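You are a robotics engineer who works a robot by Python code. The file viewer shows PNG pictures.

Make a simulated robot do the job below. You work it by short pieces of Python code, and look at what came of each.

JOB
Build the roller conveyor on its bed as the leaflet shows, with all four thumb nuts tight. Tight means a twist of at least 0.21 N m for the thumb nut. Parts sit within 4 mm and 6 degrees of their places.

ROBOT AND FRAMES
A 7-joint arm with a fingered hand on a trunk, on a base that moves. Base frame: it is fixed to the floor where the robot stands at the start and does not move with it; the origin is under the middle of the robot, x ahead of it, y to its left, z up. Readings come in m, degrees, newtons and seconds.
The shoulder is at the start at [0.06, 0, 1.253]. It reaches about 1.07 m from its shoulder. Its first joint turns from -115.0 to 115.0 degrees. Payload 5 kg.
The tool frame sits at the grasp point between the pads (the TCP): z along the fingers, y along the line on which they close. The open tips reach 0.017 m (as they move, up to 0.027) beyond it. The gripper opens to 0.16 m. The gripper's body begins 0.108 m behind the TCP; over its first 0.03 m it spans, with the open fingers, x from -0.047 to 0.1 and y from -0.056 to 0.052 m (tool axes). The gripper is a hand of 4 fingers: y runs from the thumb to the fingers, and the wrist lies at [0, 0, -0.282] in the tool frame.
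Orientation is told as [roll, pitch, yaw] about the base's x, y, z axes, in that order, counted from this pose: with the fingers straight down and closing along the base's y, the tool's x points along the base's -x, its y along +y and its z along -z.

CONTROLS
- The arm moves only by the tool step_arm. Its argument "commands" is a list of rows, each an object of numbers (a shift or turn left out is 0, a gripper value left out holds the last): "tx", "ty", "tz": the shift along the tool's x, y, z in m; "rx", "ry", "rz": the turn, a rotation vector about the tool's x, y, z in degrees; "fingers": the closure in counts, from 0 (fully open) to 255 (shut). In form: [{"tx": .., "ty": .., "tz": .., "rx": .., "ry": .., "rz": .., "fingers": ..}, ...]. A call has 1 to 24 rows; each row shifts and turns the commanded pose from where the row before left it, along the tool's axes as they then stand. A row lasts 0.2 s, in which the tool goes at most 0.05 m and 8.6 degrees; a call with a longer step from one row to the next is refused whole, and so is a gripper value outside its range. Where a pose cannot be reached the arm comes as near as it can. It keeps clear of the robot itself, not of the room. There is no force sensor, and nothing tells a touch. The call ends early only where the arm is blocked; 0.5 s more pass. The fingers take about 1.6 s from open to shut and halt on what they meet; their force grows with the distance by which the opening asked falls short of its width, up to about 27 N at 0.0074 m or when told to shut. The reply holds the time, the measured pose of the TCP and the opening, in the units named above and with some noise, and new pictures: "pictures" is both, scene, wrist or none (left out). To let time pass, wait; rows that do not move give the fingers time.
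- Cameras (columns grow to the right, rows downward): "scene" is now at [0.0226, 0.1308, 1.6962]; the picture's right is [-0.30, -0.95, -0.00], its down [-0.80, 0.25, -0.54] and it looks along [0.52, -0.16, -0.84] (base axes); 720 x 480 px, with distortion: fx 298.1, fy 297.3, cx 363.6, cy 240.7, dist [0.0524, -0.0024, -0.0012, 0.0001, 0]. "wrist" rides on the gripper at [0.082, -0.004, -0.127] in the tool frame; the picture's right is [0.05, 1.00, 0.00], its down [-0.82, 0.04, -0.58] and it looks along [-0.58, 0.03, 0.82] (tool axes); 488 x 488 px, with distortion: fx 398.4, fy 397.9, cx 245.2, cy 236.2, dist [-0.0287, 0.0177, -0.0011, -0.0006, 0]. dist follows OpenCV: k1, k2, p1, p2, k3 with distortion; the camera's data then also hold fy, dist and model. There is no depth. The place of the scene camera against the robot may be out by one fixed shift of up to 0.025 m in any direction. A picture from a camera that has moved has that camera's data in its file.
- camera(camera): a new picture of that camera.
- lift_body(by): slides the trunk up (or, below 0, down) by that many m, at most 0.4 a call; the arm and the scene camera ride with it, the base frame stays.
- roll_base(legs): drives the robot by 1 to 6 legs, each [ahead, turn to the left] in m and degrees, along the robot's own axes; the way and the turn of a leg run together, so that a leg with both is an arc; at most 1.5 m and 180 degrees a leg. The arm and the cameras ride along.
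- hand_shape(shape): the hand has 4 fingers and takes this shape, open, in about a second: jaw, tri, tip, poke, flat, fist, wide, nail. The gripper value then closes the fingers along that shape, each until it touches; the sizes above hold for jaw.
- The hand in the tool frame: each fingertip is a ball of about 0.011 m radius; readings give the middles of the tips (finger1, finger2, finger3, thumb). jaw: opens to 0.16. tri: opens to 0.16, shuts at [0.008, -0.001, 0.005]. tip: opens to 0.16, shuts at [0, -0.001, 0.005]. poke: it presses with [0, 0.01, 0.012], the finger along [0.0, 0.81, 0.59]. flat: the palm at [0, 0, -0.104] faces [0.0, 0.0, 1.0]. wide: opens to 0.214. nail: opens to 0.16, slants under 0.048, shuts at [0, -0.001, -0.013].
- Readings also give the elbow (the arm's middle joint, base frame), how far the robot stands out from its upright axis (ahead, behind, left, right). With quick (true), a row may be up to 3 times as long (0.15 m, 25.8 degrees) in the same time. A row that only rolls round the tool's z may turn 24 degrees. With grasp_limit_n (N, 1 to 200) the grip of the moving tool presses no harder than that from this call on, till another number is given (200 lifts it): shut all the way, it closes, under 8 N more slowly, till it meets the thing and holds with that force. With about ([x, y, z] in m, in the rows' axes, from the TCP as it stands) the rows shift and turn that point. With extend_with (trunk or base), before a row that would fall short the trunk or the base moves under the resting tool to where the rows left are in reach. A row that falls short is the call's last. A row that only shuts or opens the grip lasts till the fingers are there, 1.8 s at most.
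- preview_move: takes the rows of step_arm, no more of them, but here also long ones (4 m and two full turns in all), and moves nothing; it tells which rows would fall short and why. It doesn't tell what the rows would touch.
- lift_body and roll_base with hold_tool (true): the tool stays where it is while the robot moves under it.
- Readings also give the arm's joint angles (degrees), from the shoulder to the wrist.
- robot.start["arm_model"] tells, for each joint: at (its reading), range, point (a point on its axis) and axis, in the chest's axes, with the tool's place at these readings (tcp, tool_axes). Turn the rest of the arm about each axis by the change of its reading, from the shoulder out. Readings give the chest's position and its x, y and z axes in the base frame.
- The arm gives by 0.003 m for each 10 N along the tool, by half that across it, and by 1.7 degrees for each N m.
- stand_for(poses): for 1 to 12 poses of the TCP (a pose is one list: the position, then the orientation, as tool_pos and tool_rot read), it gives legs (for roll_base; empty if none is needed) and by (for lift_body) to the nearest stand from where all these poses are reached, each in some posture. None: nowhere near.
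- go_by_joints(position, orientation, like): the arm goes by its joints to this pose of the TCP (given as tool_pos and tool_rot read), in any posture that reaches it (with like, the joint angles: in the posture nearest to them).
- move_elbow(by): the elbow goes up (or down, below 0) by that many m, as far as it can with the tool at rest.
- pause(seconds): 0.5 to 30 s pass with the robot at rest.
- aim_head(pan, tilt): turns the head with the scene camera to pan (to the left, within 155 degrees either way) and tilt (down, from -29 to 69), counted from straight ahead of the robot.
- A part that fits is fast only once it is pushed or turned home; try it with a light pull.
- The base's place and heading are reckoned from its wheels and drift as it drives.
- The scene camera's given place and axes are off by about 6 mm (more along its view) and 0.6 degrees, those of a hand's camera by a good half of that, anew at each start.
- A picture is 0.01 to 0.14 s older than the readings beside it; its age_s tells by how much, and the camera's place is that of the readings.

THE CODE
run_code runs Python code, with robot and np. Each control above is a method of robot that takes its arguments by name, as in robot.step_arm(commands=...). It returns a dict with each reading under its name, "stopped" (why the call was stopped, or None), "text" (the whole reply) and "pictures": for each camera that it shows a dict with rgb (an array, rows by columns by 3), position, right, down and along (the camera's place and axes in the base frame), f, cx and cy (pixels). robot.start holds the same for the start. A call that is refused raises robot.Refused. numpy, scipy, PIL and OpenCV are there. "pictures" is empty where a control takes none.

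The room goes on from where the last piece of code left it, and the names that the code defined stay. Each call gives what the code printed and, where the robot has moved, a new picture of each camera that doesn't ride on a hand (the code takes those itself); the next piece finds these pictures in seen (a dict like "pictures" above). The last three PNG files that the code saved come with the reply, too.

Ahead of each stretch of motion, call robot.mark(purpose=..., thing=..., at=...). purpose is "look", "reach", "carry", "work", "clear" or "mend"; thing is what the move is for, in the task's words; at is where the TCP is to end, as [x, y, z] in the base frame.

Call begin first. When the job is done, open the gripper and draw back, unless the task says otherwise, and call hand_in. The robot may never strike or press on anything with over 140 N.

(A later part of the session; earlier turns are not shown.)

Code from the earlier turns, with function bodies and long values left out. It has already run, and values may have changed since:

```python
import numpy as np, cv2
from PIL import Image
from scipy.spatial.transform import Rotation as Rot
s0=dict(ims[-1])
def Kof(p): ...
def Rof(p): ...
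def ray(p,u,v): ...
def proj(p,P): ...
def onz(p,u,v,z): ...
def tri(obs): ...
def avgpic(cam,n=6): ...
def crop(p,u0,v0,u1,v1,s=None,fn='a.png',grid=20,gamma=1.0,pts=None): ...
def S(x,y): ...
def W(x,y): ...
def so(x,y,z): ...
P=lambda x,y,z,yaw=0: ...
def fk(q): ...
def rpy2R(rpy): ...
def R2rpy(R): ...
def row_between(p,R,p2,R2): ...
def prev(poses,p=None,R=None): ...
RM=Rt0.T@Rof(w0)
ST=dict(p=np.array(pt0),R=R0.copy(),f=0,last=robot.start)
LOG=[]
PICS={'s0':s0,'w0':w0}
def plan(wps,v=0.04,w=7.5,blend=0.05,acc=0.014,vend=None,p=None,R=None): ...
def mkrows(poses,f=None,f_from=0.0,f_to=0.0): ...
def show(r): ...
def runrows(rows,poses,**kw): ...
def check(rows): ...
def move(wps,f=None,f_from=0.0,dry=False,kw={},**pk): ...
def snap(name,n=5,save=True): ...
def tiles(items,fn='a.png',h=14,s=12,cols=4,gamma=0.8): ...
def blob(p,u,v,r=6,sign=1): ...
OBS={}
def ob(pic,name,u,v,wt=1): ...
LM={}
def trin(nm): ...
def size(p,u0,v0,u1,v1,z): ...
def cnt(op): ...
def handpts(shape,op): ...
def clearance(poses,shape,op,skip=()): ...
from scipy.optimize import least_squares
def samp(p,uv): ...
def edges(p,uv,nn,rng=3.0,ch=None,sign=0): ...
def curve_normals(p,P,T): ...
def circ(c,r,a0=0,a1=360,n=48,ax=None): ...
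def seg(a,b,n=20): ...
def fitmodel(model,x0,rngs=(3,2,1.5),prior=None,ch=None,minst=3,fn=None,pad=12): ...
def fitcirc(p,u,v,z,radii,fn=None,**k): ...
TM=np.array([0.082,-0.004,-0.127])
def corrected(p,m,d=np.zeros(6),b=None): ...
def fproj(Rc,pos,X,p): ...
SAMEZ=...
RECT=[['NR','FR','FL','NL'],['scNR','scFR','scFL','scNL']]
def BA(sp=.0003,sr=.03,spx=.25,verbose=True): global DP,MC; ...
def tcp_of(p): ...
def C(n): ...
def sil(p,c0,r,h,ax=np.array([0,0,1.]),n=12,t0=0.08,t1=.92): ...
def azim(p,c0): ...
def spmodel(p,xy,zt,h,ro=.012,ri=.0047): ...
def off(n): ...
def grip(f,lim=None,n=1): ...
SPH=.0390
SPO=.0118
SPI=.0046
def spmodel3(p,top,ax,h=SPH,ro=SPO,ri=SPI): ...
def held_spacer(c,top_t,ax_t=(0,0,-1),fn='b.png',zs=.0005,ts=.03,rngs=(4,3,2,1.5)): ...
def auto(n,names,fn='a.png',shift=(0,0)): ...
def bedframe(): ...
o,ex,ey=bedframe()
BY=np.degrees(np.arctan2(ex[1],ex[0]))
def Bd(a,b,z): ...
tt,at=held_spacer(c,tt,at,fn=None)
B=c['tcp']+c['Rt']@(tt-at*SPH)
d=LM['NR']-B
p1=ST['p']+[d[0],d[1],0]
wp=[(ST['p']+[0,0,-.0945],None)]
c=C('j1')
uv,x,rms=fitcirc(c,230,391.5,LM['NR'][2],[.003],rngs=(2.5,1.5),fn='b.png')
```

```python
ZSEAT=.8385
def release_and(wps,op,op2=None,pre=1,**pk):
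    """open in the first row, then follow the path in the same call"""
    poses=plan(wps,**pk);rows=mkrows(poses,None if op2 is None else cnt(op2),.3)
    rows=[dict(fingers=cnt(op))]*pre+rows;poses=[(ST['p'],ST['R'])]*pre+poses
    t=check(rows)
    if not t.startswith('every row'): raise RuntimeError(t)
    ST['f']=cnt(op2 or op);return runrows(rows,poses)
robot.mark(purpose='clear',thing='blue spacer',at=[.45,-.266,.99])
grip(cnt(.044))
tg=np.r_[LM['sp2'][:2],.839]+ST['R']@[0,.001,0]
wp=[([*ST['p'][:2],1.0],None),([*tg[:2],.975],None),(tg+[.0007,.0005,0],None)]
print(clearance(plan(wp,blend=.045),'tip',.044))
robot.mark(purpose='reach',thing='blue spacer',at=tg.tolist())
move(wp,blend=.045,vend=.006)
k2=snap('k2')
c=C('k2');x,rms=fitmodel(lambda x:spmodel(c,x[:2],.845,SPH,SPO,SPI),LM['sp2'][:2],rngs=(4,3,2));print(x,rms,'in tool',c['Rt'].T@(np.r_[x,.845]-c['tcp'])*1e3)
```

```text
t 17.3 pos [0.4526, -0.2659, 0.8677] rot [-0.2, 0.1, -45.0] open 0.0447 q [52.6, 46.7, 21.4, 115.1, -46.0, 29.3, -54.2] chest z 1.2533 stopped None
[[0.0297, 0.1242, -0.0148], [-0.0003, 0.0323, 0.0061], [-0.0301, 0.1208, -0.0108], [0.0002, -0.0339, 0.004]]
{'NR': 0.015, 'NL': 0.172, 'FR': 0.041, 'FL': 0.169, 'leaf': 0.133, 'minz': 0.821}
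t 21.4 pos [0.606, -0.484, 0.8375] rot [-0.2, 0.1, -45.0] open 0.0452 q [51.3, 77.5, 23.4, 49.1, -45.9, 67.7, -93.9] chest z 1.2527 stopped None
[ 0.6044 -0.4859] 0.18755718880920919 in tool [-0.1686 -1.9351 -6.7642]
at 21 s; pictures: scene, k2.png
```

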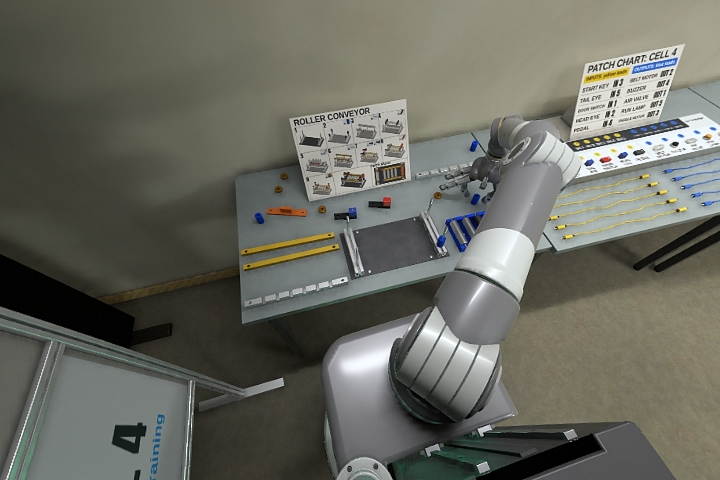

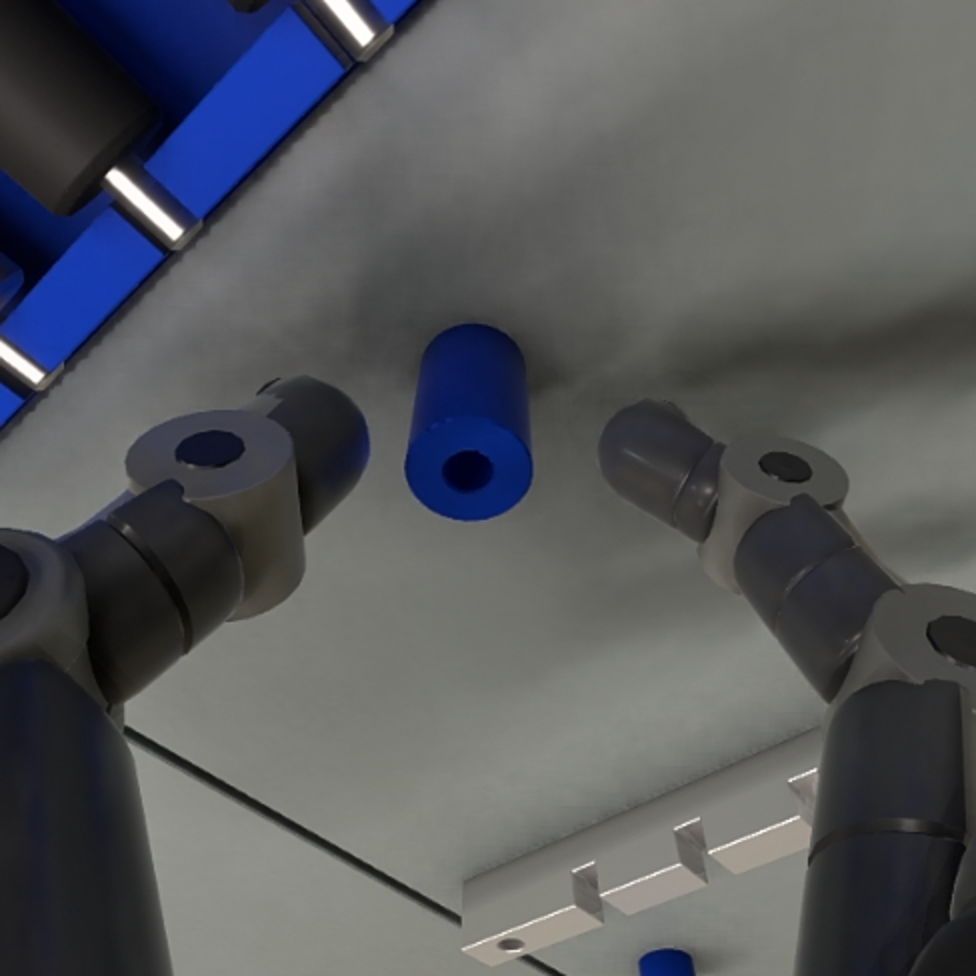

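```python
grip(255,10)
g2=snap('g2',save=False);c=C('g2')
tt,at=held_spacer(c,tt,at,fn=None);bt=tt-at*SPH
Rn=rpy2R([0,0,0]);hov=LM['NL']+[0,0,.031]-Rn@bt
wp=[(ST['p']+[0,0,.175],None),(hov+[0,0,.012],Rn),(hov,None)]
print(hov,clearance(plan(wp,blend=.07),'tip',.024))
robot.mark(purpose='carry',thing='blue spacer',at=[*hov[:2].round(4),.87])
move(wp,blend=.07,v=.045)
h2=snap('h2')
auto('h2',['scNL','scFL','NL'])
```

```text
t 23.1 pos [0.6059, -0.4839, 0.8377] rot [-0.2, 0.1, -45.0] open 0.0193 q [51.3, 77.4, 23.4, 49.3, -45.9, 67.6, -93.9] chest z 1.2527 stopped None
[[0.0299, 0.1215, -0.0133], [-0.0002, 0.0198, 0.0062], [-0.0294, 0.1216, -0.0129], [-0.0006, -0.023, 0.0037]]
top world [ 0.6056 -0.4846  0.8449] tilt deg [-0.1743 -0.3589] top tool [-0.3581 -0.2734 -6.4812] bottom tool [-0.2905  0.0078 32.5178] rms 0.19
[0.4587 0.023  1.006 ] {'NR': 0.086, 'NL': 0.046, 'FR': 0.052, 'FL': 0.078, 'leaf': 0.135, 'minz': 0.828}
t 27.5 pos [0.4569, 0.0223, 1.0066] rot [-0.1, 0.1, -0.2] open 0.0201 q [38.6, 26.1, 46.8, 130.4, -44.2, 41.5, -67.3] chest z 1.252 stopped None
scNL [199.6   56.39] pred diff [0.67 0.43]
scFL [190.82 224.83] pred diff [ -5.24 -10.25]
NL [241.85 160.24] pred diff [0.33 0.12]
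at 28 s; pictures: scene, h2.png, a.png
```

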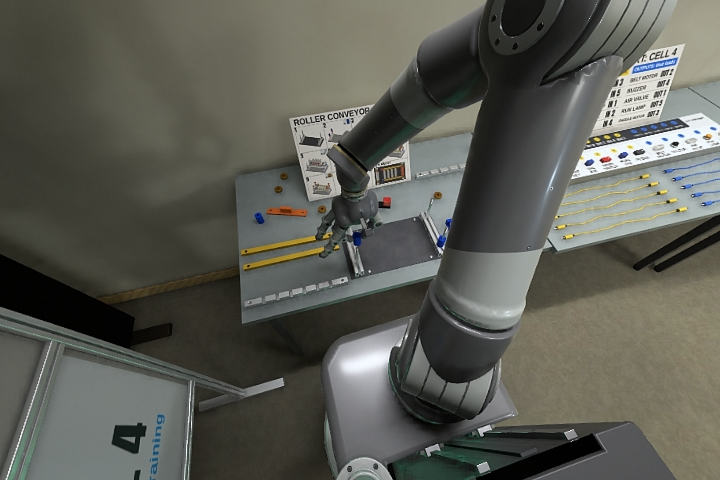

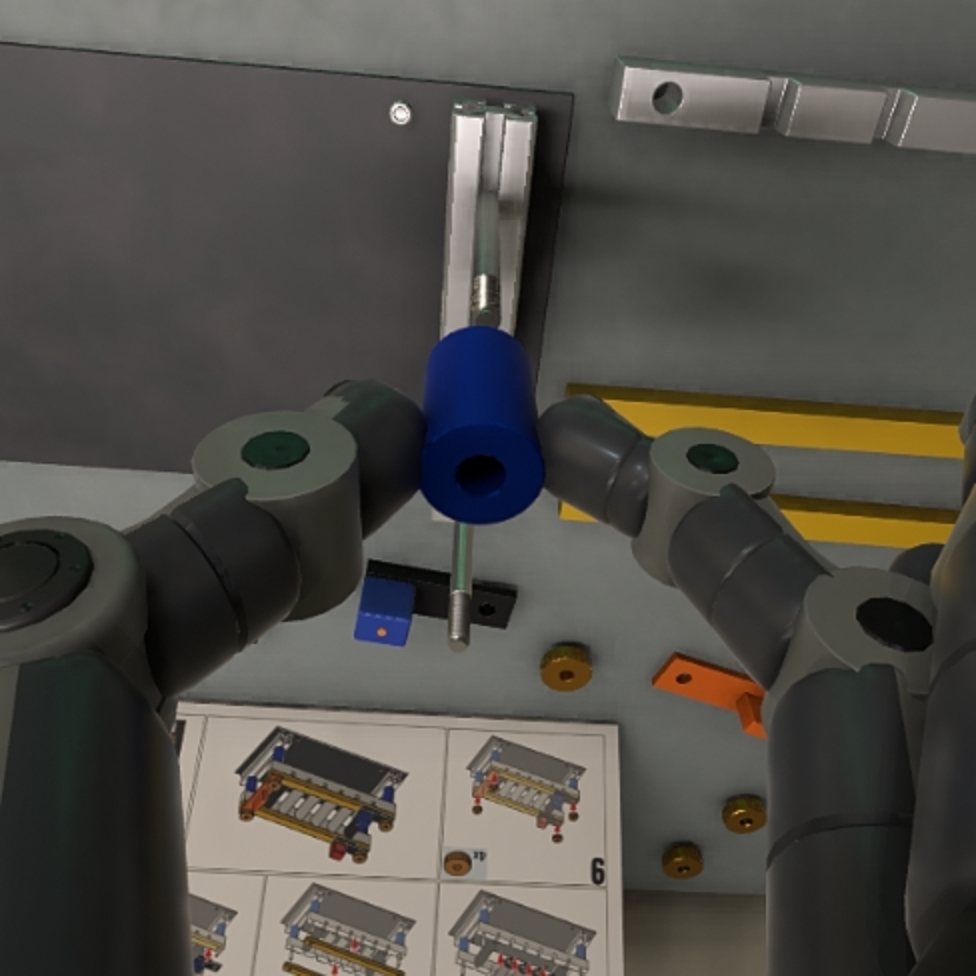

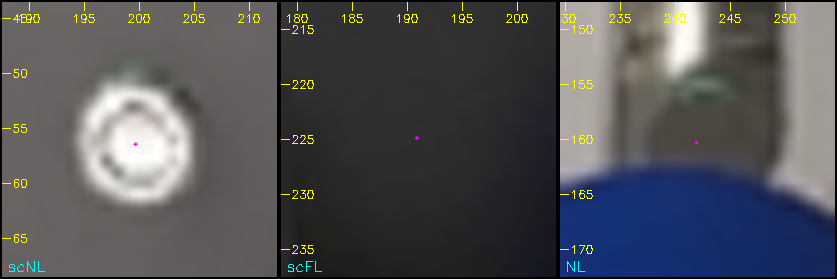

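```python
del OBS[('h2','scFL')],OBS[('h2','NL')]
def addc(pn,nm,u,v,z,rad,wt=.6,rngs=(2,1.5,1.2)):
    uv,x,rms=fitcirc(C(pn),u,v,z,rad,rngs=rngs,prior=lambda x:(x[2:]-np.array(rad))/.0003);ob(pn,nm,*uv,wt)
    if nm not in LM:LM[nm]=np.r_[x[:2],z]
    NEW.append((PICS[pn],*uv,pn+' '+nm,[uv]));return x
NEW=[]
addc('h2','FL',229,322.5,.9424,[.003]);addc('h2','nutC',283,336.5,.8195,[.0045],.5);addc('w1','nutC',391,276.8,.8195,[.0045],.5)
addc('h2','nutB',372.5,410,.8195,[.0045],.4);addc('w1','nutB',451,348,.8195,[.0045],.4);addc('h2','nutA',341,432.5,.8195,[.0045],.4);addc('w1','nutA',422.5,371,.8195,[.0045],.4)
addc('h2','stR',341.5,338.7,.811,[.0046]);addc('w1','stR',437,280,.811,[.0046]);addc('h2','r1R',333.5,48.5,.831,[.0055]);addc('w1','r1R',483,32,.831,[.0055],.4)
for pn,u,v in(('h2',190.5,315.7),('w1',328.1,252.3)):
    q=dict(PICS[pn]);q['rgb']=np.repeat(q['rgb'][...,:1],3,2);uv=blob(q,u,v,4);ob(pn,'led',*uv,1);NEW.append((PICS[pn],*uv,'led',[uv]))
LM['led']=onz(C('w1'),328.1,252.3,.845)
tiles(NEW,h=11,s=11,cols=5)
BA(.0004,.04)
c=C('h2');tt,at=held_spacer(c,tt,at,fn='b.png')
B=c['tcp']+c['Rt']@(tt-at*SPH);d=LM['NL']-B;print('diff mm',d*1e3)
s=LM['NL'];pts=[proj(c,circ(s,.003)[0])]+[proj(c,q[0]) for q in sil(c,s-[0,0,.104],.004,.104,n=30,t0=0,t1=1)]
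crop(c,215,90,270,175,pts=np.vstack(pts),fn='c.png',gamma=.6,grid=10,s=11)
```

```text
cost 11.7 n 55 mount mm [2.9563 1.6375 0.0223] +- [0.6785 0.668  2.4382] deg [-0.0518 -0.1066 -0.0889] +- [0.0646 0.0707 0.0799]
h1 d [0.42 0.24 0.35] [-0.01 -0.01  0.03] {'scNR': [-0.1, -0.1], 'scFR': [0.0, -0.1], 'sp2': [-0.0, 0.1], 'sp3': [0.3, 0.0], 'nutD': [0.1, 0.2], 'r2R': [0.1, -0.1], 'NR': [0.3, 0.2]}
h2 d [-0.06 -0.14 -0.12] [-0.01  0.01 -0.  ] {'scNL': [-0.0, -0.0], 'FL': [0.0, -0.0], 'nutC': [-0.1, -0.0], 'nutB': [-0.0, -0.0], 'nutA': [0.0, -0.1], 'stR': [-0.0, -0.1], 'r1R': [-0.0, 0.0], 'led': [-0.0, -0.0]}
i1 d [0.15 0.22 0.  ] [ 0.01 -0.    0.01] {'scNR': [-0.0, 0.0], 'scFR': [0.1, -0.1], 'sp2': [0.0, 0.0], 'nutD': [0.0, 0.0]}
j1 d [-0.03 -0.7  -0.18] [ 0.01 -0.   -0.01] {'NR': [-0.0, -0.0], 'scNR': [0.0, 0.1], 'sp2': [-0.0, -0.0], 'nutD': [0.0, -0.1]}
w0 d [0.09 0.1  0.32] [-0.01 -0.03 -0.  ] {'scNR': [0.0, 0.0], 'scFR': [-0.1, -0.1], 'tr1': [-0.0, 0.0], 'tr2': [-0.0, 0.0], 'NR': [0.2, -0.0], 'FR': [-0.1, 0.1], 'nutD': [0.1, -0.3], 'sp1': [-0.1, 0.1], 'sp2': [0.1, 0.0], 'sp3': [-0.1, 0.1], 'r2R': [-0.1, 0.1], 'r2L': [0.1, -0.0]}
w1 d [-0.1  -0.02  0.25] [-0.   -0.01 -0.02] {'scNR': [0.0, -0.2], 'scFR': [0.0, -0.0], 'scNL': [0.0, 0.0], 'scFL': [-0.0, 0.0], 'NR': [0.0, 0.0], 'FR': [-0.0, 0.0], 'NL': [-0.1, 0.0], 'FL': [0.1, -0.0], 'nutD': [-0.2, -0.0], 'r2L': [-0.1, 0.1], 'nutC': [0.1, 0.0], 'nutB': [0.0, 0.0], 'nutA': [-0.0, 0.1], 'stR': [0.1, 0.1], 'r1R': [0.1, -0.0], 'led': [0.0, 0.0]}
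w2 d [-0.48  0.15 -0.82] [ 0.02  0.02 -0.01] {'sp1': [-0.0, -0.0], 'sp3': [-0.1, -0.1], 'nutD': [0.0, 0.0], 'r2R': [0.0, -0.1]}
{'FL': [0.5807, 0.0193, 0.9424], 'FR': [0.5712, -0.27, 0.9424], 'NL': [0.459, 0.0234, 0.9424], 'NR': [0.4495, -0.266, 0.9424], 'led': [0.6795, -0.021, 0.845], 'nutA': [0.9527, 0.1952, 0.8194], 'nutB': [0.8873, 0.227, 0.8194], 'nutC': [0.7378, 0.0831, 0.8194], 'nutD': [0.6729, -0.3643, 0.8194], 'r1R': [0.4218, 0.0846, 0.8306], 'r2L': [0.7862, -0.3347, 0.8306], 'r2R': [0.7755, -0.6242, 0.8306], 'scFL': [0.6014, -0.0163, 0.8111], 'scFR': [0.5941, -0.2357, 0.8111], 'scNL': [0.4357, -0.0108, 0.8111], 'scNR': [0.4284, -0.2302, 0.811], 'sp1': [0.6166, -0.4031, 0.8448], 'sp2': [0.6043, -0.4852, 0.8448], 'sp3': [0.8763, -0.621, 0.8448], 'stR': [0.747, 0.1566, 0.8113], 'tr1': [0.4826, -0.3796, 0.8059], 'tr2': [0.4768, -0.5642, 0.8054]}
top world [0.4577 0.0229 1.0125] tilt deg [0.4659 1.3498] top tool [-1.0139  0.3636 -6.4402] bottom tool [-0.6913 -0.5138 32.5486] rms 0.13
diff mm [  1.6037   1.4055 -31.1332]
at 28 s; pictures: a.png, b.png, c.png
```

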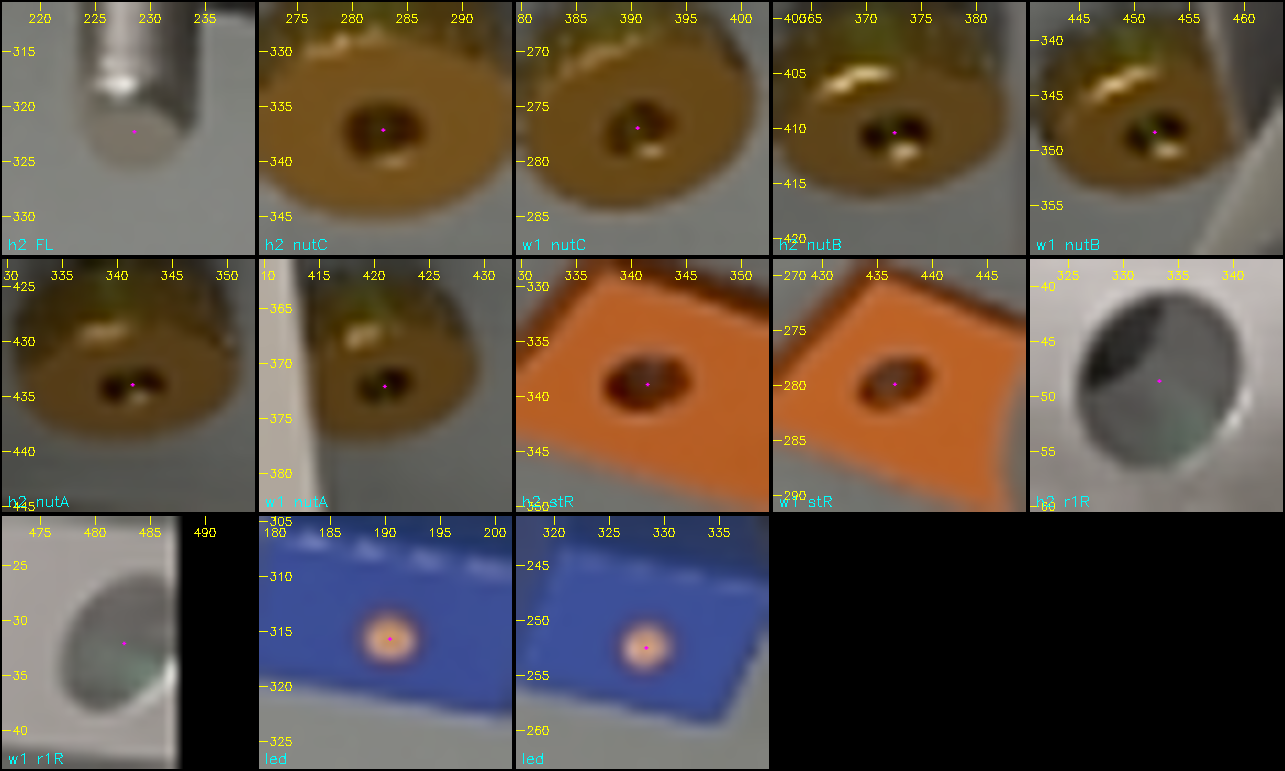

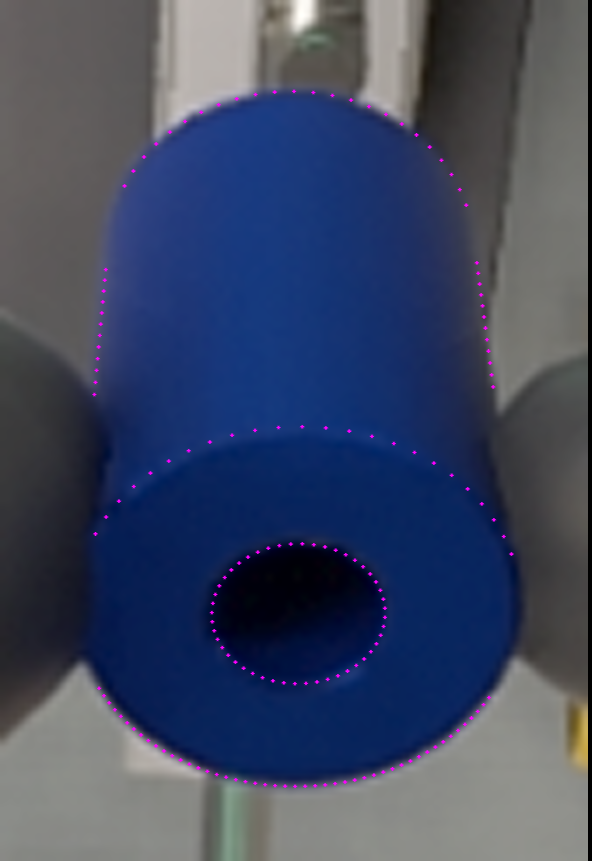

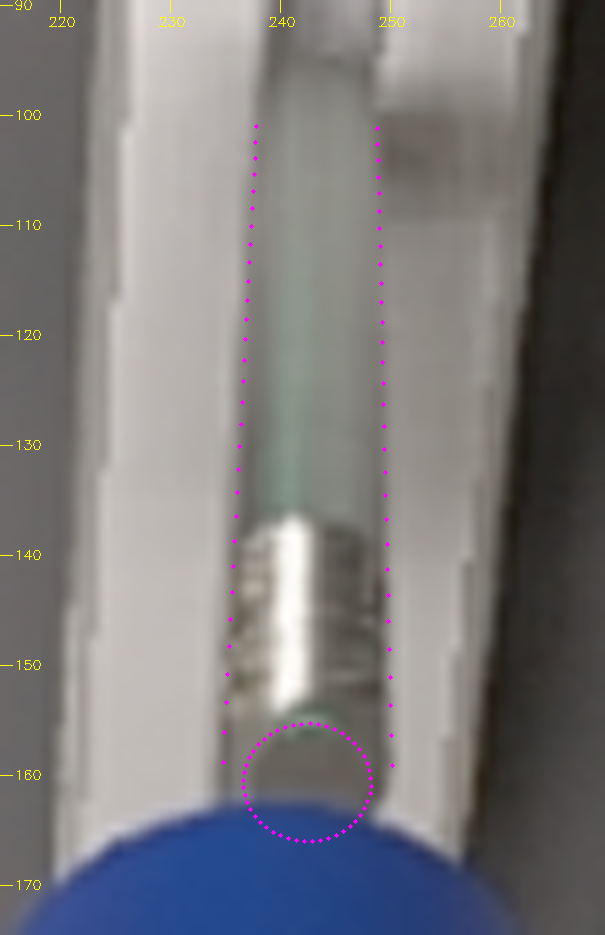

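```python
def thread_spacer(hn,stud,tt,at,tag):
    c=C(hn);B=c['tcp']+c['Rt']@(tt-at*SPH);T=c['tcp']+c['Rt']@tt;d=LM[stud]-B
    p1=ST['p']+[d[0],d[1],0]
    move([(p1+[0,0,d[2]+.012],None),(p1+[0,0,d[2]-.012],None)],v=.012,acc=.008,blend=.005)
    snap('i'+tag,save=False);c=C('i'+tag);t2,a2=held_spacer(c,tt,at,fn=None)
    sh=np.linalg.norm((t2-a2*SPH)-(tt-at*SPH));print('shift',sh)
    if sh>.002: Image.fromarray(c['rgb']).resize((976,976)).save('a.png');return False
    mid=(B-T)/2;mid[2]=0
    move([(ST['p']+mid+[0,0,-(LM[stud][2]-.012-ZSEAT)],None)],v=.022,acc=.008,vend=.004)
    snap('j'+tag);held_spacer(C('j'+tag),t2,a2,fn=None);return True
thread_spacer('h2','NL',tt,at,'2')
```

```text
t 29.0 pos [0.4584, 0.024, 0.9627] rot [0.0, 0.1, -0.2] open 0.0201 q [32.3, 31.7, 39.8, 130.2, -50.1, 35.9, -59.4] chest z 1.252 stopped None
top world [0.4607 0.0246 0.9679] tilt deg [1.9994 1.1973] top tool [-1.6234  0.2527 -5.8432] bottom tool [-0.2712 -0.5958 33.1241] rms 0.23
shift 0.0007171783309841028
t 31.1 pos [0.4593, 0.0223, 0.8704] rot [0.0, 0.1, -0.2] open 0.0201 q [20.8, 42.9, 25.9, 128.1, -62.4, 24.2, -42.6] chest z 1.2531 stopped None
top world [0.4605 0.0233 0.877 ] tilt deg [1.4103 0.4293] top tool [-1.5793  0.4144 -5.8825] bottom tool [-0.6233  0.094  33.1045] rms 0.29
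at 31 s; pictures: scene, j2.png
```

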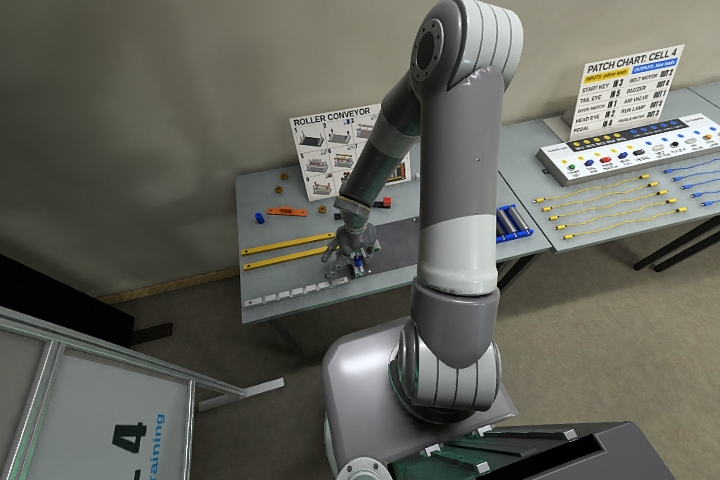

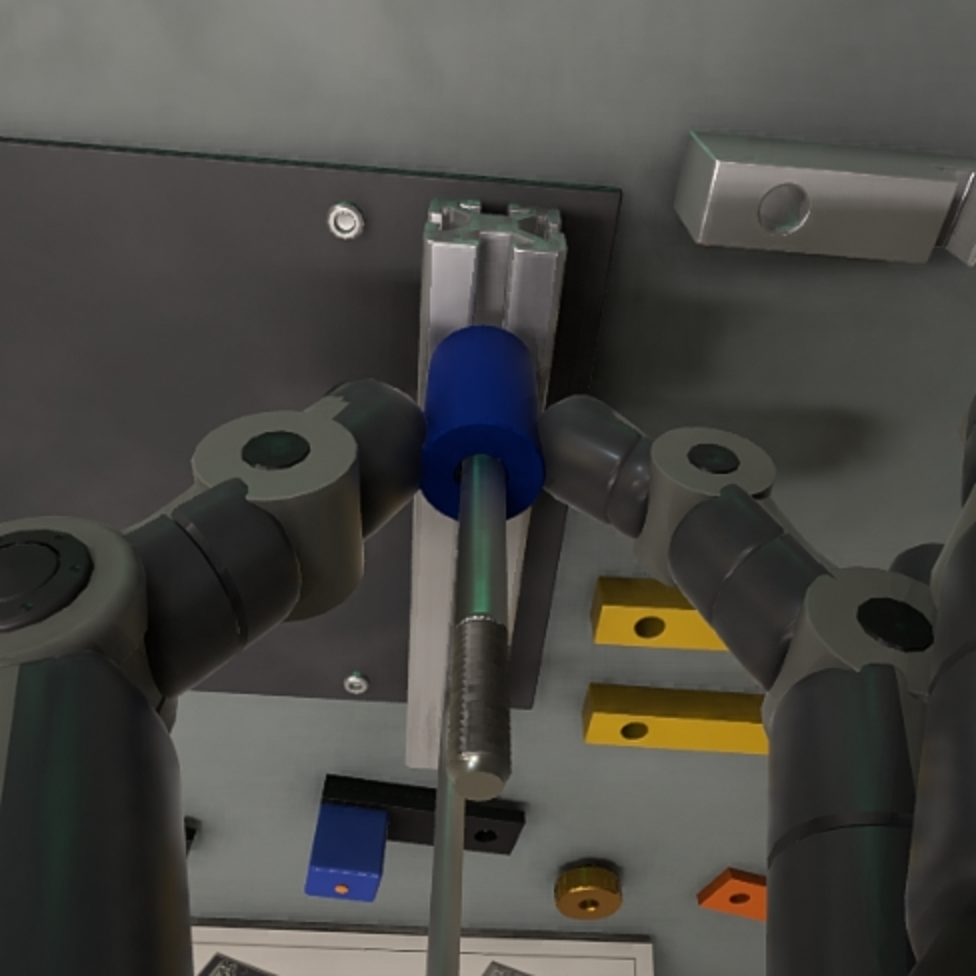

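```python
NEW=[]
auto('j2',['scNL','scFL','nutC','stR'],fn=None)
addc('j2','NL',241,393,.9424,[.003],1);addc('j2','r1R',391.5,104,.8306,[.0055])
addc('j2','y2R',324.5,313,.818,[.0052]);addc('j2','y1R',316.5,365,.818,[.0048]);addc('w1','y2R',428.5,160.8,.818,[.0052]);addc('w1','y1R',417.7,200.4,.818,[.0048])
print([ (n[3]) for n in NEW]);tiles(NEW,h=16,s=9,cols=3)
SAMEZ.append(['y1R','y2R','y1L','y2L'])
BA(.0004,.04,verbose=False);print({k:LM[k] for k in('y1R','y2R','r1R','NL','stR')})
for pn,nm in(('j2','y2R'),('j2','y1R'),('j2','r1R'),('h2','r1R'),('h2','stR'),('w2','r2R'),('w1','r2L'),('w0','r2L')):
    print(pn,nm,'radius',fitcirc(C(pn),*OBS[(pn,nm)][:2],LM[nm][2],[.005])[1][2])
sc={'scNR':(1056,884),'scFR':(972,697),'scNL':(748,957),'scFL':(686,761),'nutD':(1090,573),'nutA':(321,477),'nutB':(293,543),'nutC':(510,643),'sp1':(1177,590),'sp2':(1284,577),'sp3':(1275,311),'r2L':(1000,468),'r2R':(1333,402),'stR':(415,662),'y1R':(547,775),'y2R':(568,834),'r1R':(614,1000),'led':(662,648)}
def scam(x):
    q=dict(s0);R=Rot.from_rotvec(x[3:]).as_matrix()@Rof(s0);q.update(position=s0['position']+x[:3],right=R[:,0],down=R[:,1],along=R[:,2]);return q
X=np.array([LM[k] for k in sc]);U=np.array([S(*v)[1:] for v in sc.values()])
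s=least_squares(lambda x:(proj(scam(x),X)-U).ravel(),np.zeros(6),loss='soft_l1',f_scale=.3);sC=scam(s.x);print(s.x,np.abs(s.fun).max(),np.std(s.fun))
EST={k:onz(sC,*S(x,y)[1:],z) for k,(x,y,z) in dict(sp0=(190,672,.8448),stL=(254,652,.811),y1L=(130,857,LM['y1R'][2]),y2L=(143,930,LM['y1R'][2]),r1L=(150,1111,.8306)).items()};print(EST)
print('left leg foot',onz(sC,303,355,0),'partition foot',onz(sC,283,383,0.02),'post',onz(sC,245,393,0.03))
```

```text
scNL [171.79 110.32] pred diff [ 0.54 -0.54]
scFL [177.16 341.74] pred diff [ 0.03 -0.47]
nutC [293.82 451.66] pred diff [-0.07  0.01]
stR [369.34 448.82] pred diff [ 0.06 -0.36]
['j2 NL', 'j2 r1R', 'j2 y2R', 'j2 y1R', 'w1 y2R', 'w1 y1R']
cost 14.0 n 65 mount mm [3.0791 1.5395 0.0243] +- [0.634  0.5965 2.4323] deg [-0.056  -0.1187 -0.1109] +- [0.0556 0.0626 0.0762]
{'y1R': array([0.6126, 0.0844, 0.8186]), 'y2R': array([0.5593, 0.081 , 0.8186]), 'r1R': array([0.4217, 0.0844, 0.8307]), 'NL': array([0.4589, 0.0234, 0.9426]), 'stR': array([0.7473, 0.1569, 0.8109])}
j2 y2R radius 0.004919054438487903
j2 y1R radius 0.004903091193394663
j2 r1R radius 0.005367453734771351
h2 r1R radius 0.005222125960742627
h2 stR radius 0.004656548694795346
w2 r2R radius 0.004666787386329516
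w1 r2L radius 0.004576939435495569
w0 r2L radius 0.0044801290112045904
[-0.0156  0.0004  0.0123  0.0079  0.0027  0.0081] 0.4773994390404255 0.2103668058385087
{'sp0': array([0.7582, 0.3126, 0.8448]), 'stL': array([0.793 , 0.2714, 0.811 ]), 'y1L': array([0.6301, 0.3747, 0.8186]), 'y2L': array([0.5696, 0.3713, 0.8186]), 'r1L': array([0.433 , 0.375 , 0.8306])}
left leg foot [0.4416 0.3559 0.    ] partition foot [0.3334 0.4742 0.02  ] post [0.3436 0.6576 0.03  ]
at 31 s; pictures: a.png
```

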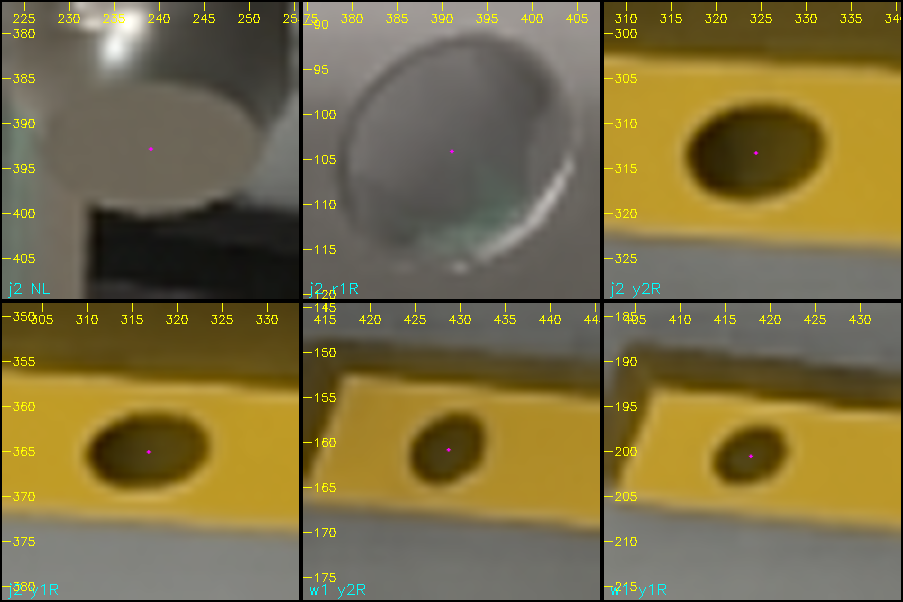

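```python
robot.mark(purpose='clear',thing='blue spacer',at=[.459,.023,.99])
grip(cnt(.046))
wp=[([*ST['p'][:2],1.0],None),([.52,.17,.985],None),([.588,.3136,.905],None)]
print(clearance(plan(wp,blend=.045),'tip',.044))
robot.mark(purpose='reach',thing='blue spacer',at=[.758,.3136,.839])
move(wp,blend=.045)
m0=snap('m0',save=False)
def roll(d):
    x0,y0,h0=ST['last']['robot x, y, heading'];a0,Ra=tcp_of(snap('_',1,False))
    r=robot.roll_base(legs=[[d,0]]);ST['last']=r;LOG.append(r['text']);print(r['text'])
    x1,y1,h1=r['robot x, y, heading'];a1,Rb=tcp_of(snap('_',1,False))
    ST['p']=ST['p']+(a1-a0);ST['R']=Rot.from_euler('z',h1-h0,degrees=True).as_matrix()@ST['R'];return r
OLD=set(PICS)
roll(.17)
w3=snap('w3')
```

```text
t 32.6 pos [0.4596, 0.0233, 0.8699] rot [0.0, 0.0, -0.2] open 0.0461 q [20.6, 43.0, 25.7, 128.1, -62.6, 24.0, -42.4] chest z 1.2529 stopped None
[[0.03, 0.1202, -0.0105], [0.0, 0.0328, 0.0057], [-0.0302, 0.1226, -0.0121], [-0.0008, -0.0353, 0.0041]]
{'NR': 0.227, 'NL': 0.017, 'FR': 0.253, 'FL': 0.085, 'leaf': 0.275, 'minz': 0.86}
t 36.1 pos [0.5872, 0.314, 0.9063] rot [-0.1, 0.1, -0.2] open 0.0462 q [-7.0, 58.0, 34.9, 87.8, -56.0, 55.6, -46.7] chest z 1.2531 stopped None
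clock: 37.8
tool_pos: [0.7556, 0.3113, 0.9042]
tool_rot: [0.0, 0.0, -0.4]
opening: 0.0462
shape: tip
fingertips: [[0.03, 0.1228, -0.0132], [0.0, 0.0328, 0.0057], [-0.0302, 0.1226, -0.0121], [-0.0008, -0.0353, 0.0041]]
joint angles: [-6.9, 57.9, 34.9, 88.0, -56.0, 55.4, -46.6]
elbow: [0.5666, 0.0617, 1.4291]
trunk travel left (down, up): [-0.862, 0.128]
robot x, y, heading: [0.1661, -0.0041, -0.1]
stands out: [0.654, 0.302, 0.45, 0.345]
chest position: [0.1684, 0.0002, 1.2531]
chest axes: [[1.0, -0.0029, -0.0008], [0.0029, 1.0, -0.0002], [0.0008, 0.0002, 1.0]]
head pan, tilt: [-17.3, 57.2]
at 38 s; pictures: scene, w3.png
```

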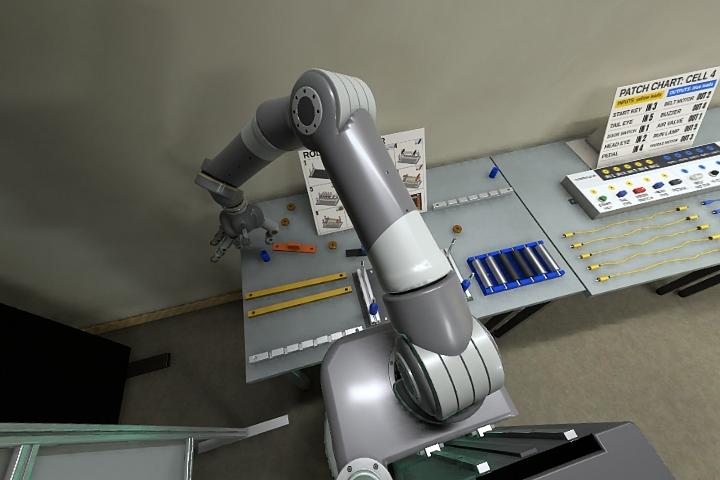

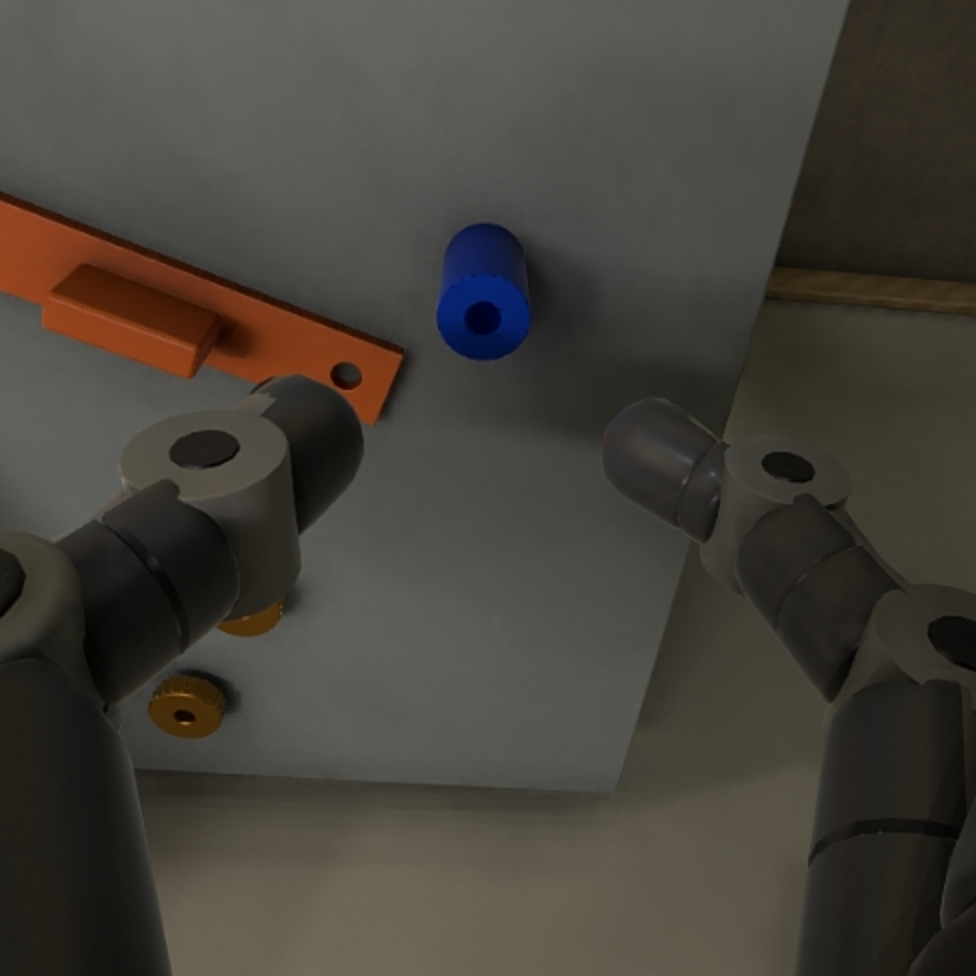

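```python
ST['R']=Rot.from_euler('z',-.07,degrees=True).as_matrix()@ST['R']
STAND={n:0 for n in OLD};CUR=1
c=C('w3');X=onz(c,241.3,158.5,.8448)
x,rms=fitmodel(lambda x:spmodel(c,x[:2],x[2],SPH,SPO,SPI),X,prior=lambda x:[(x[2]-.8448)/.0003]);print(x,rms,c['tcp'],c['cmd'][0])
print('stL',fitcirc(c,172.5,187.3,.811,[.0046])[1],'nutA',fitcirc(c,92,357.5,.8194,[.0045])[1],LM['nutA'])
tg=np.r_[x[:2],x[2]-.0062]+ST['R']@[0,.001,0]
robot.mark(purpose='reach',thing='blue spacer',at=tg.tolist())
move([(tg+off('w3'),None)],v=.025,acc=.008)
grip(255,10)
g3=snap('g3');c=C('g3')
tt,at=held_spacer(c,np.array([0,-.0005,-.0065]),fn=None)
```

```text
[0.7556 0.3109 0.8448] 0.1815929398813011 [0.756  0.3108 0.9049] [0.7565 0.3111 0.9042]
stL [0.7924 0.2691 0.0049] nutA [0.9535 0.1929 0.0043] [0.9525 0.1954 0.8196]
t 39.5 pos [0.755, 0.3109, 0.8405] rot [0.0, -0.1, -0.2] open 0.0462 q [-9.1, 64.5, 31.8, 85.3, -57.3, 50.3, -43.7] chest z 1.2521 stopped None
t 41.4 pos [0.7549, 0.311, 0.8405] rot [0.1, -0.2, -0.3] open 0.0207 q [-9.1, 64.5, 31.8, 85.3, -57.3, 50.3, -43.7] chest z 1.2521 stopped None
[[0.0303, 0.1118, -0.004], [0.0001, 0.0176, 0.0053], [-0.0301, 0.1122, -0.0041], [-0.0002, -0.0247, 0.0036]]
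top world [0.7554 0.3099 0.8451] tilt deg [-0.0225 -0.6008] top tool [ 0.5661 -1.1636 -4.7641] bottom tool [ 0.6134 -0.7878 34.234 ] rms 0.2
at 41 s; pictures: scene, g3.png
```

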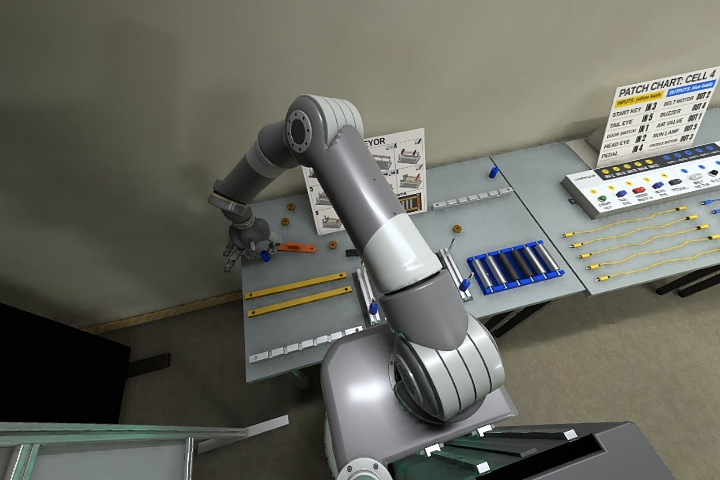

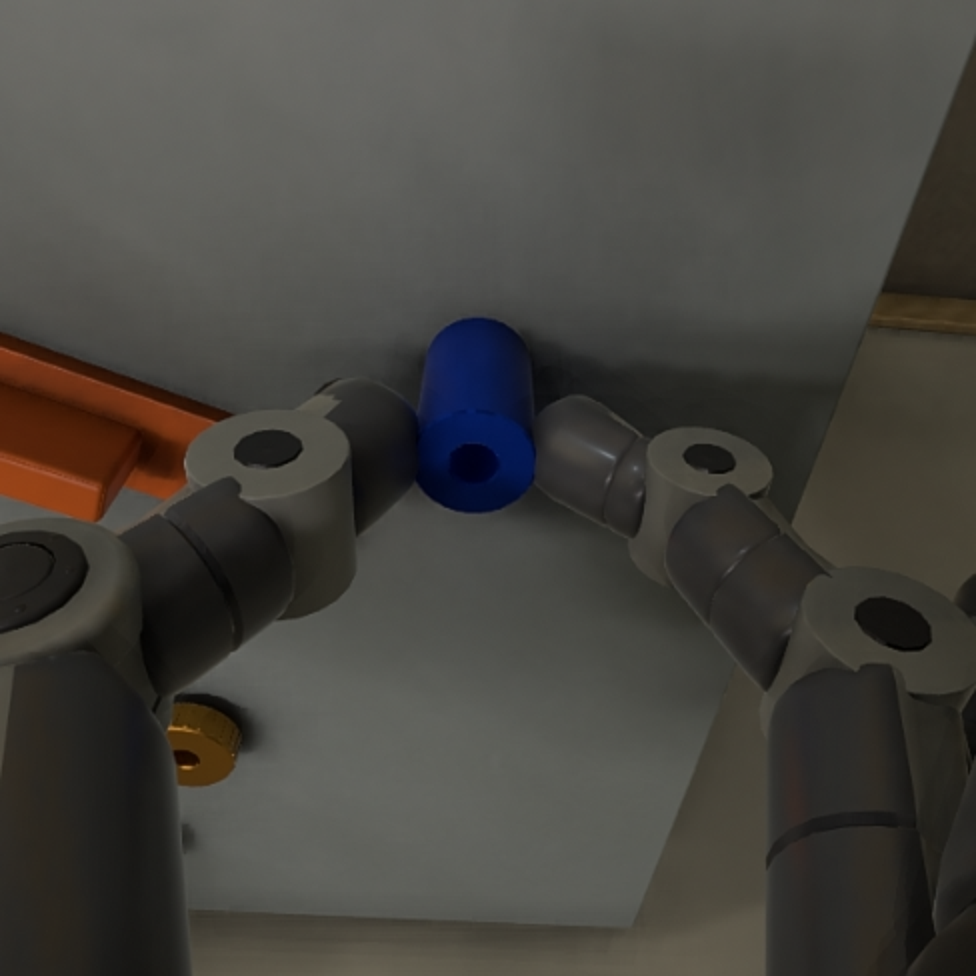

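```python
def virt(p,R):
    Rc=R@Rot.from_rotvec(MC[3:]).as_matrix()@RM;q=dict(PICS['w0']);q.update(position=np.array(p)+R@(TM+MC[:3]),right=Rc[:,0],down=Rc[:,1],along=Rc[:,2],tcp=np.array(p),Rt=R);return q
MASK=np.zeros((488,488),np.uint8)
for poly in([(0,255),(90,215),(165,185),(208,195),(210,155),(268,155),(270,195),(320,205),(392,225),(420,275),(488,260),(488,488),(378,488),(378,350),(312,290),(270,250),(240,262),(205,248),(180,300),(85,355),(97,488),(0,488)],):
    cv2.fillPoly(MASK,[np.int32(poly)],1)
def visible(p,R,names=None):
    q=virt(p,R);out=[]
    for k in names or LM:
        if (LM[k]-q['position'])@q['along']<.03 or ((LM[k]-q['position'])@q['along'])/np.linalg.norm(LM[k]-q['position'])<.74:continue
        u,v=proj(q,LM[k])
        if 8<u<480 and 8<v<480 and not MASK[int(v)-4:int(v)+5,int(u)-4:int(u)+5].any():out.append(k)
    return out
bt=tt-at*SPH
for yaw in(0,-15,-30,-45,-60,-75):
    Rn=rpy2R([0,0,yaw]);print(yaw,visible(LM['FL']+[0,0,.033]-Rn@bt,Rn))
```

```text
0 ['scFL', 'nutA', 'y2R', 'y1R']
-15 ['scFL', 'stR', 'y2R', 'y1R']
-30 ['scFL', 'scFR', 'nutC', 'stR', 'y2R', 'y1R']
-45 ['scFL', 'r2L', 'nutC', 'y1R']
-60 ['nutD', 'scNL', 'scFL', 'r2L', 'nutC', 'y1R']
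-75 ['FR', 'nutD', 'scNL', 'scFL', 'sp1', 'r2L', 'sp2', 'scFR', 'nutC', 'led', 'y1R']
at 41 s; pictures: none, as the robot has not moved
```

```python
def BA(sp=.0004,sr=.04,spx=.25,verbose=True,only=None):
    global MC,DP,SX
    ln=sorted({b for a,b in OBS if b in LM});pn=sorted({a for a,b in OBS if b in LM})
    for n in PICS:STAND.setdefault(n,CUR)
    by={n:np.array([(ln.index(b),*OBS[(a,b)]) for a,b in OBS if a==n and b in ln]) for n in pn}
    T={n:tcp_of(PICS[n]) for n in pn};sts=sorted({STAND[n] for n in pn}-{CUR});k0=6+6*len(sts);k1=k0+6*len(pn)
    X0=np.array([LM[l] for l in ln]);x0=np.r_[MC,np.concatenate([SX.get(s,np.zeros(6)) for s in sts]+[np.zeros(6*len(pn))]),X0.ravel()];cen=np.array([.5,-.1,.9])
    def tot(x):
        D=x[k0:k1].reshape(-1,6);out=[]
        RS={s:(x[6+6*i:9+6*i],Rot.from_rotvec(x[9+6*i:12+6*i]).as_matrix()) for i,s in enumerate(sts)};RD=Rot.from_rotvec(D[:,3:]).as_matrix()
        for i,n in enumerate(pn):
            a,R=T[n];a=a+D[i,:3];R=RD[i]@R
            if STAND[n]!=CUR:t,Q=RS[STAND[n]];a=cen+Q@(a-cen)+t;R=Q@R
            out.append((a,R))
        return out
    def res(x,parts=False):
        m=x[:6];D=x[k0:k1].reshape(-1,6);X=x[k1:].reshape(-1,3);r=[];Rm=Rot.from_rotvec(m[3:]).as_matrix()@RM
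        for n,(a,R) in zip(pn,tot(x)):
            o=by[n];r.append(((fproj(R@Rm,a+R@(TM+m[:3]),X[o[:,0].astype(int)],PICS[n])-o[:,1:3])*o[:,3:4]/spx).ravel())
        if parts:return r
        r+=[m[:3]/.0025,m[3:]/np.radians(.3),(D[:,:3]/sp).ravel(),(D[:,3:]/np.radians(sr)).ravel(),(X-X0).ravel()/.05,(x[6:k0].reshape(-1,6)/[.01,.01,.0003,.0004,.0004,.015]).ravel()]
        for g in SAMEZ:
            z=np.array([X[ln.index(l),2] for l in g if l in ln])
            if len(z)>1:r.append((z-z.mean())/.00015)
        for g in RECT:
            a,b,c,d=[X[ln.index(l)] for l in g];r.append((a+c-b-d)[:2]/.0001);r.append([(np.linalg.norm(a-c)-np.linalg.norm(b-d))/.0001])
        return np.concatenate(r)
    x=x0.copy()
    for it in range(6):   # Gauss-Newton with soft weights
        r=res(x);J=np.empty((len(r),len(x)))
        if it in(0,2):
            for j in range(len(x)):
                y=x.copy();y[j]+=1e-6;J[:,j]=(res(y)-r)/1e-6
            J0=J
        w_=1/np.sqrt(1+(r/2)**2);Hh=J0.T@(J0*w_[:,None]);x=x-np.linalg.solve(Hh,J0.T@(w_*r))
    MC=x[:6];SX={s:x[6+6*i:12+6*i] for i,s in enumerate(sts)};sd=np.sqrt(np.diag(np.linalg.inv(Hh)))
    DP={n:np.r_[a-T[n][0],Rot.from_matrix(R@T[n][1].T).as_rotvec()] for n,(a,R) in zip(pn,tot(x))}
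    for l,X in zip(ln,x[k1:].reshape(-1,3)):LM[l]=X
    print('cost',round(.5*(res(x)**2).sum(),1),'n',len(OBS),'mount mm',MC[:3]*1e3,'+-',sd[:3]*1e3,'deg',np.degrees(MC[3:]),'stands',{s:np.round(np.r_[v[:3]*1e3,np.degrees(v[3:])],2).tolist() for s,v in SX.items()})
    for i,(n,r) in enumerate(zip(pn,res(x,True))):
        if (only and n in only) or (verbose and not only) or np.abs(r).max()>3.2:print(n,'d',np.round(x[k0+6*i:k0+6*i+3]*1e3,2),np.round(np.degrees(x[k0+6*i+3:k0+6*i+6]),2),{ln[int(o[0])]:np.round(e*spx/o[3],1).tolist() for o,e in zip(by[n],r.reshape(-1,2))})
SX={}
def ledobs(pn,shift=(0,0)):
    q=dict(PICS[pn]);q['rgb']=np.repeat(q['rgb'][...,:1],3,2);c=C(pn);D=np.linalg.norm(LM['led']-c['position']);uv=blob(q,*(proj(c,LM['led'])+shift),int(398*.003/D+2));ob(pn,'led',*uv,1);print('led',uv,uv-proj(c,LM['led']))
Rn=rpy2R([0,0,-75]);hov=LM['FL']+[0,-.001,.033]-Rn@bt
wp=[(ST['p']+[0,0,.10],None),(hov+[.03,.05,.012],rpy2R([0,0,-66])),(hov,Rn)]
print(hov,clearance(plan(wp,blend=.07),'tip',.024))
robot.mark(purpose='carry',thing='blue spacer',at=[*hov[:2].round(4),.872])
move(wp,blend=.07,v=.045)
h3=snap('h3');c=C('h3')
vis=visible(c['tcp'],c['Rt']);print(vis)
tiles([(c,*proj(c,LM[k]),k) for k in vis+['FL']],h=12,s=11,cols=5)
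```

```text
[0.5815 0.018  1.0097] {'NR': 0.289, 'NL': 0.102, 'FR': 0.273, 'FL': 0.049, 'leaf': 0.138, 'minz': 0.827}
t 45.1 pos [0.5791, 0.018, 1.01] rot [0.1, -0.1, -75.1] open 0.0201 q [24.5, 15.8, 29.6, 137.8, -25.0, 33.9, -5.3] chest z 1.2519 stopped None
['FR', 'nutD', 'scNL', 'scFL', 'sp1', 'r2L', 'sp2', 'scFR', 'nutC', 'led', 'y1R']
at 45 s; pictures: scene, h3.png, a.png
```

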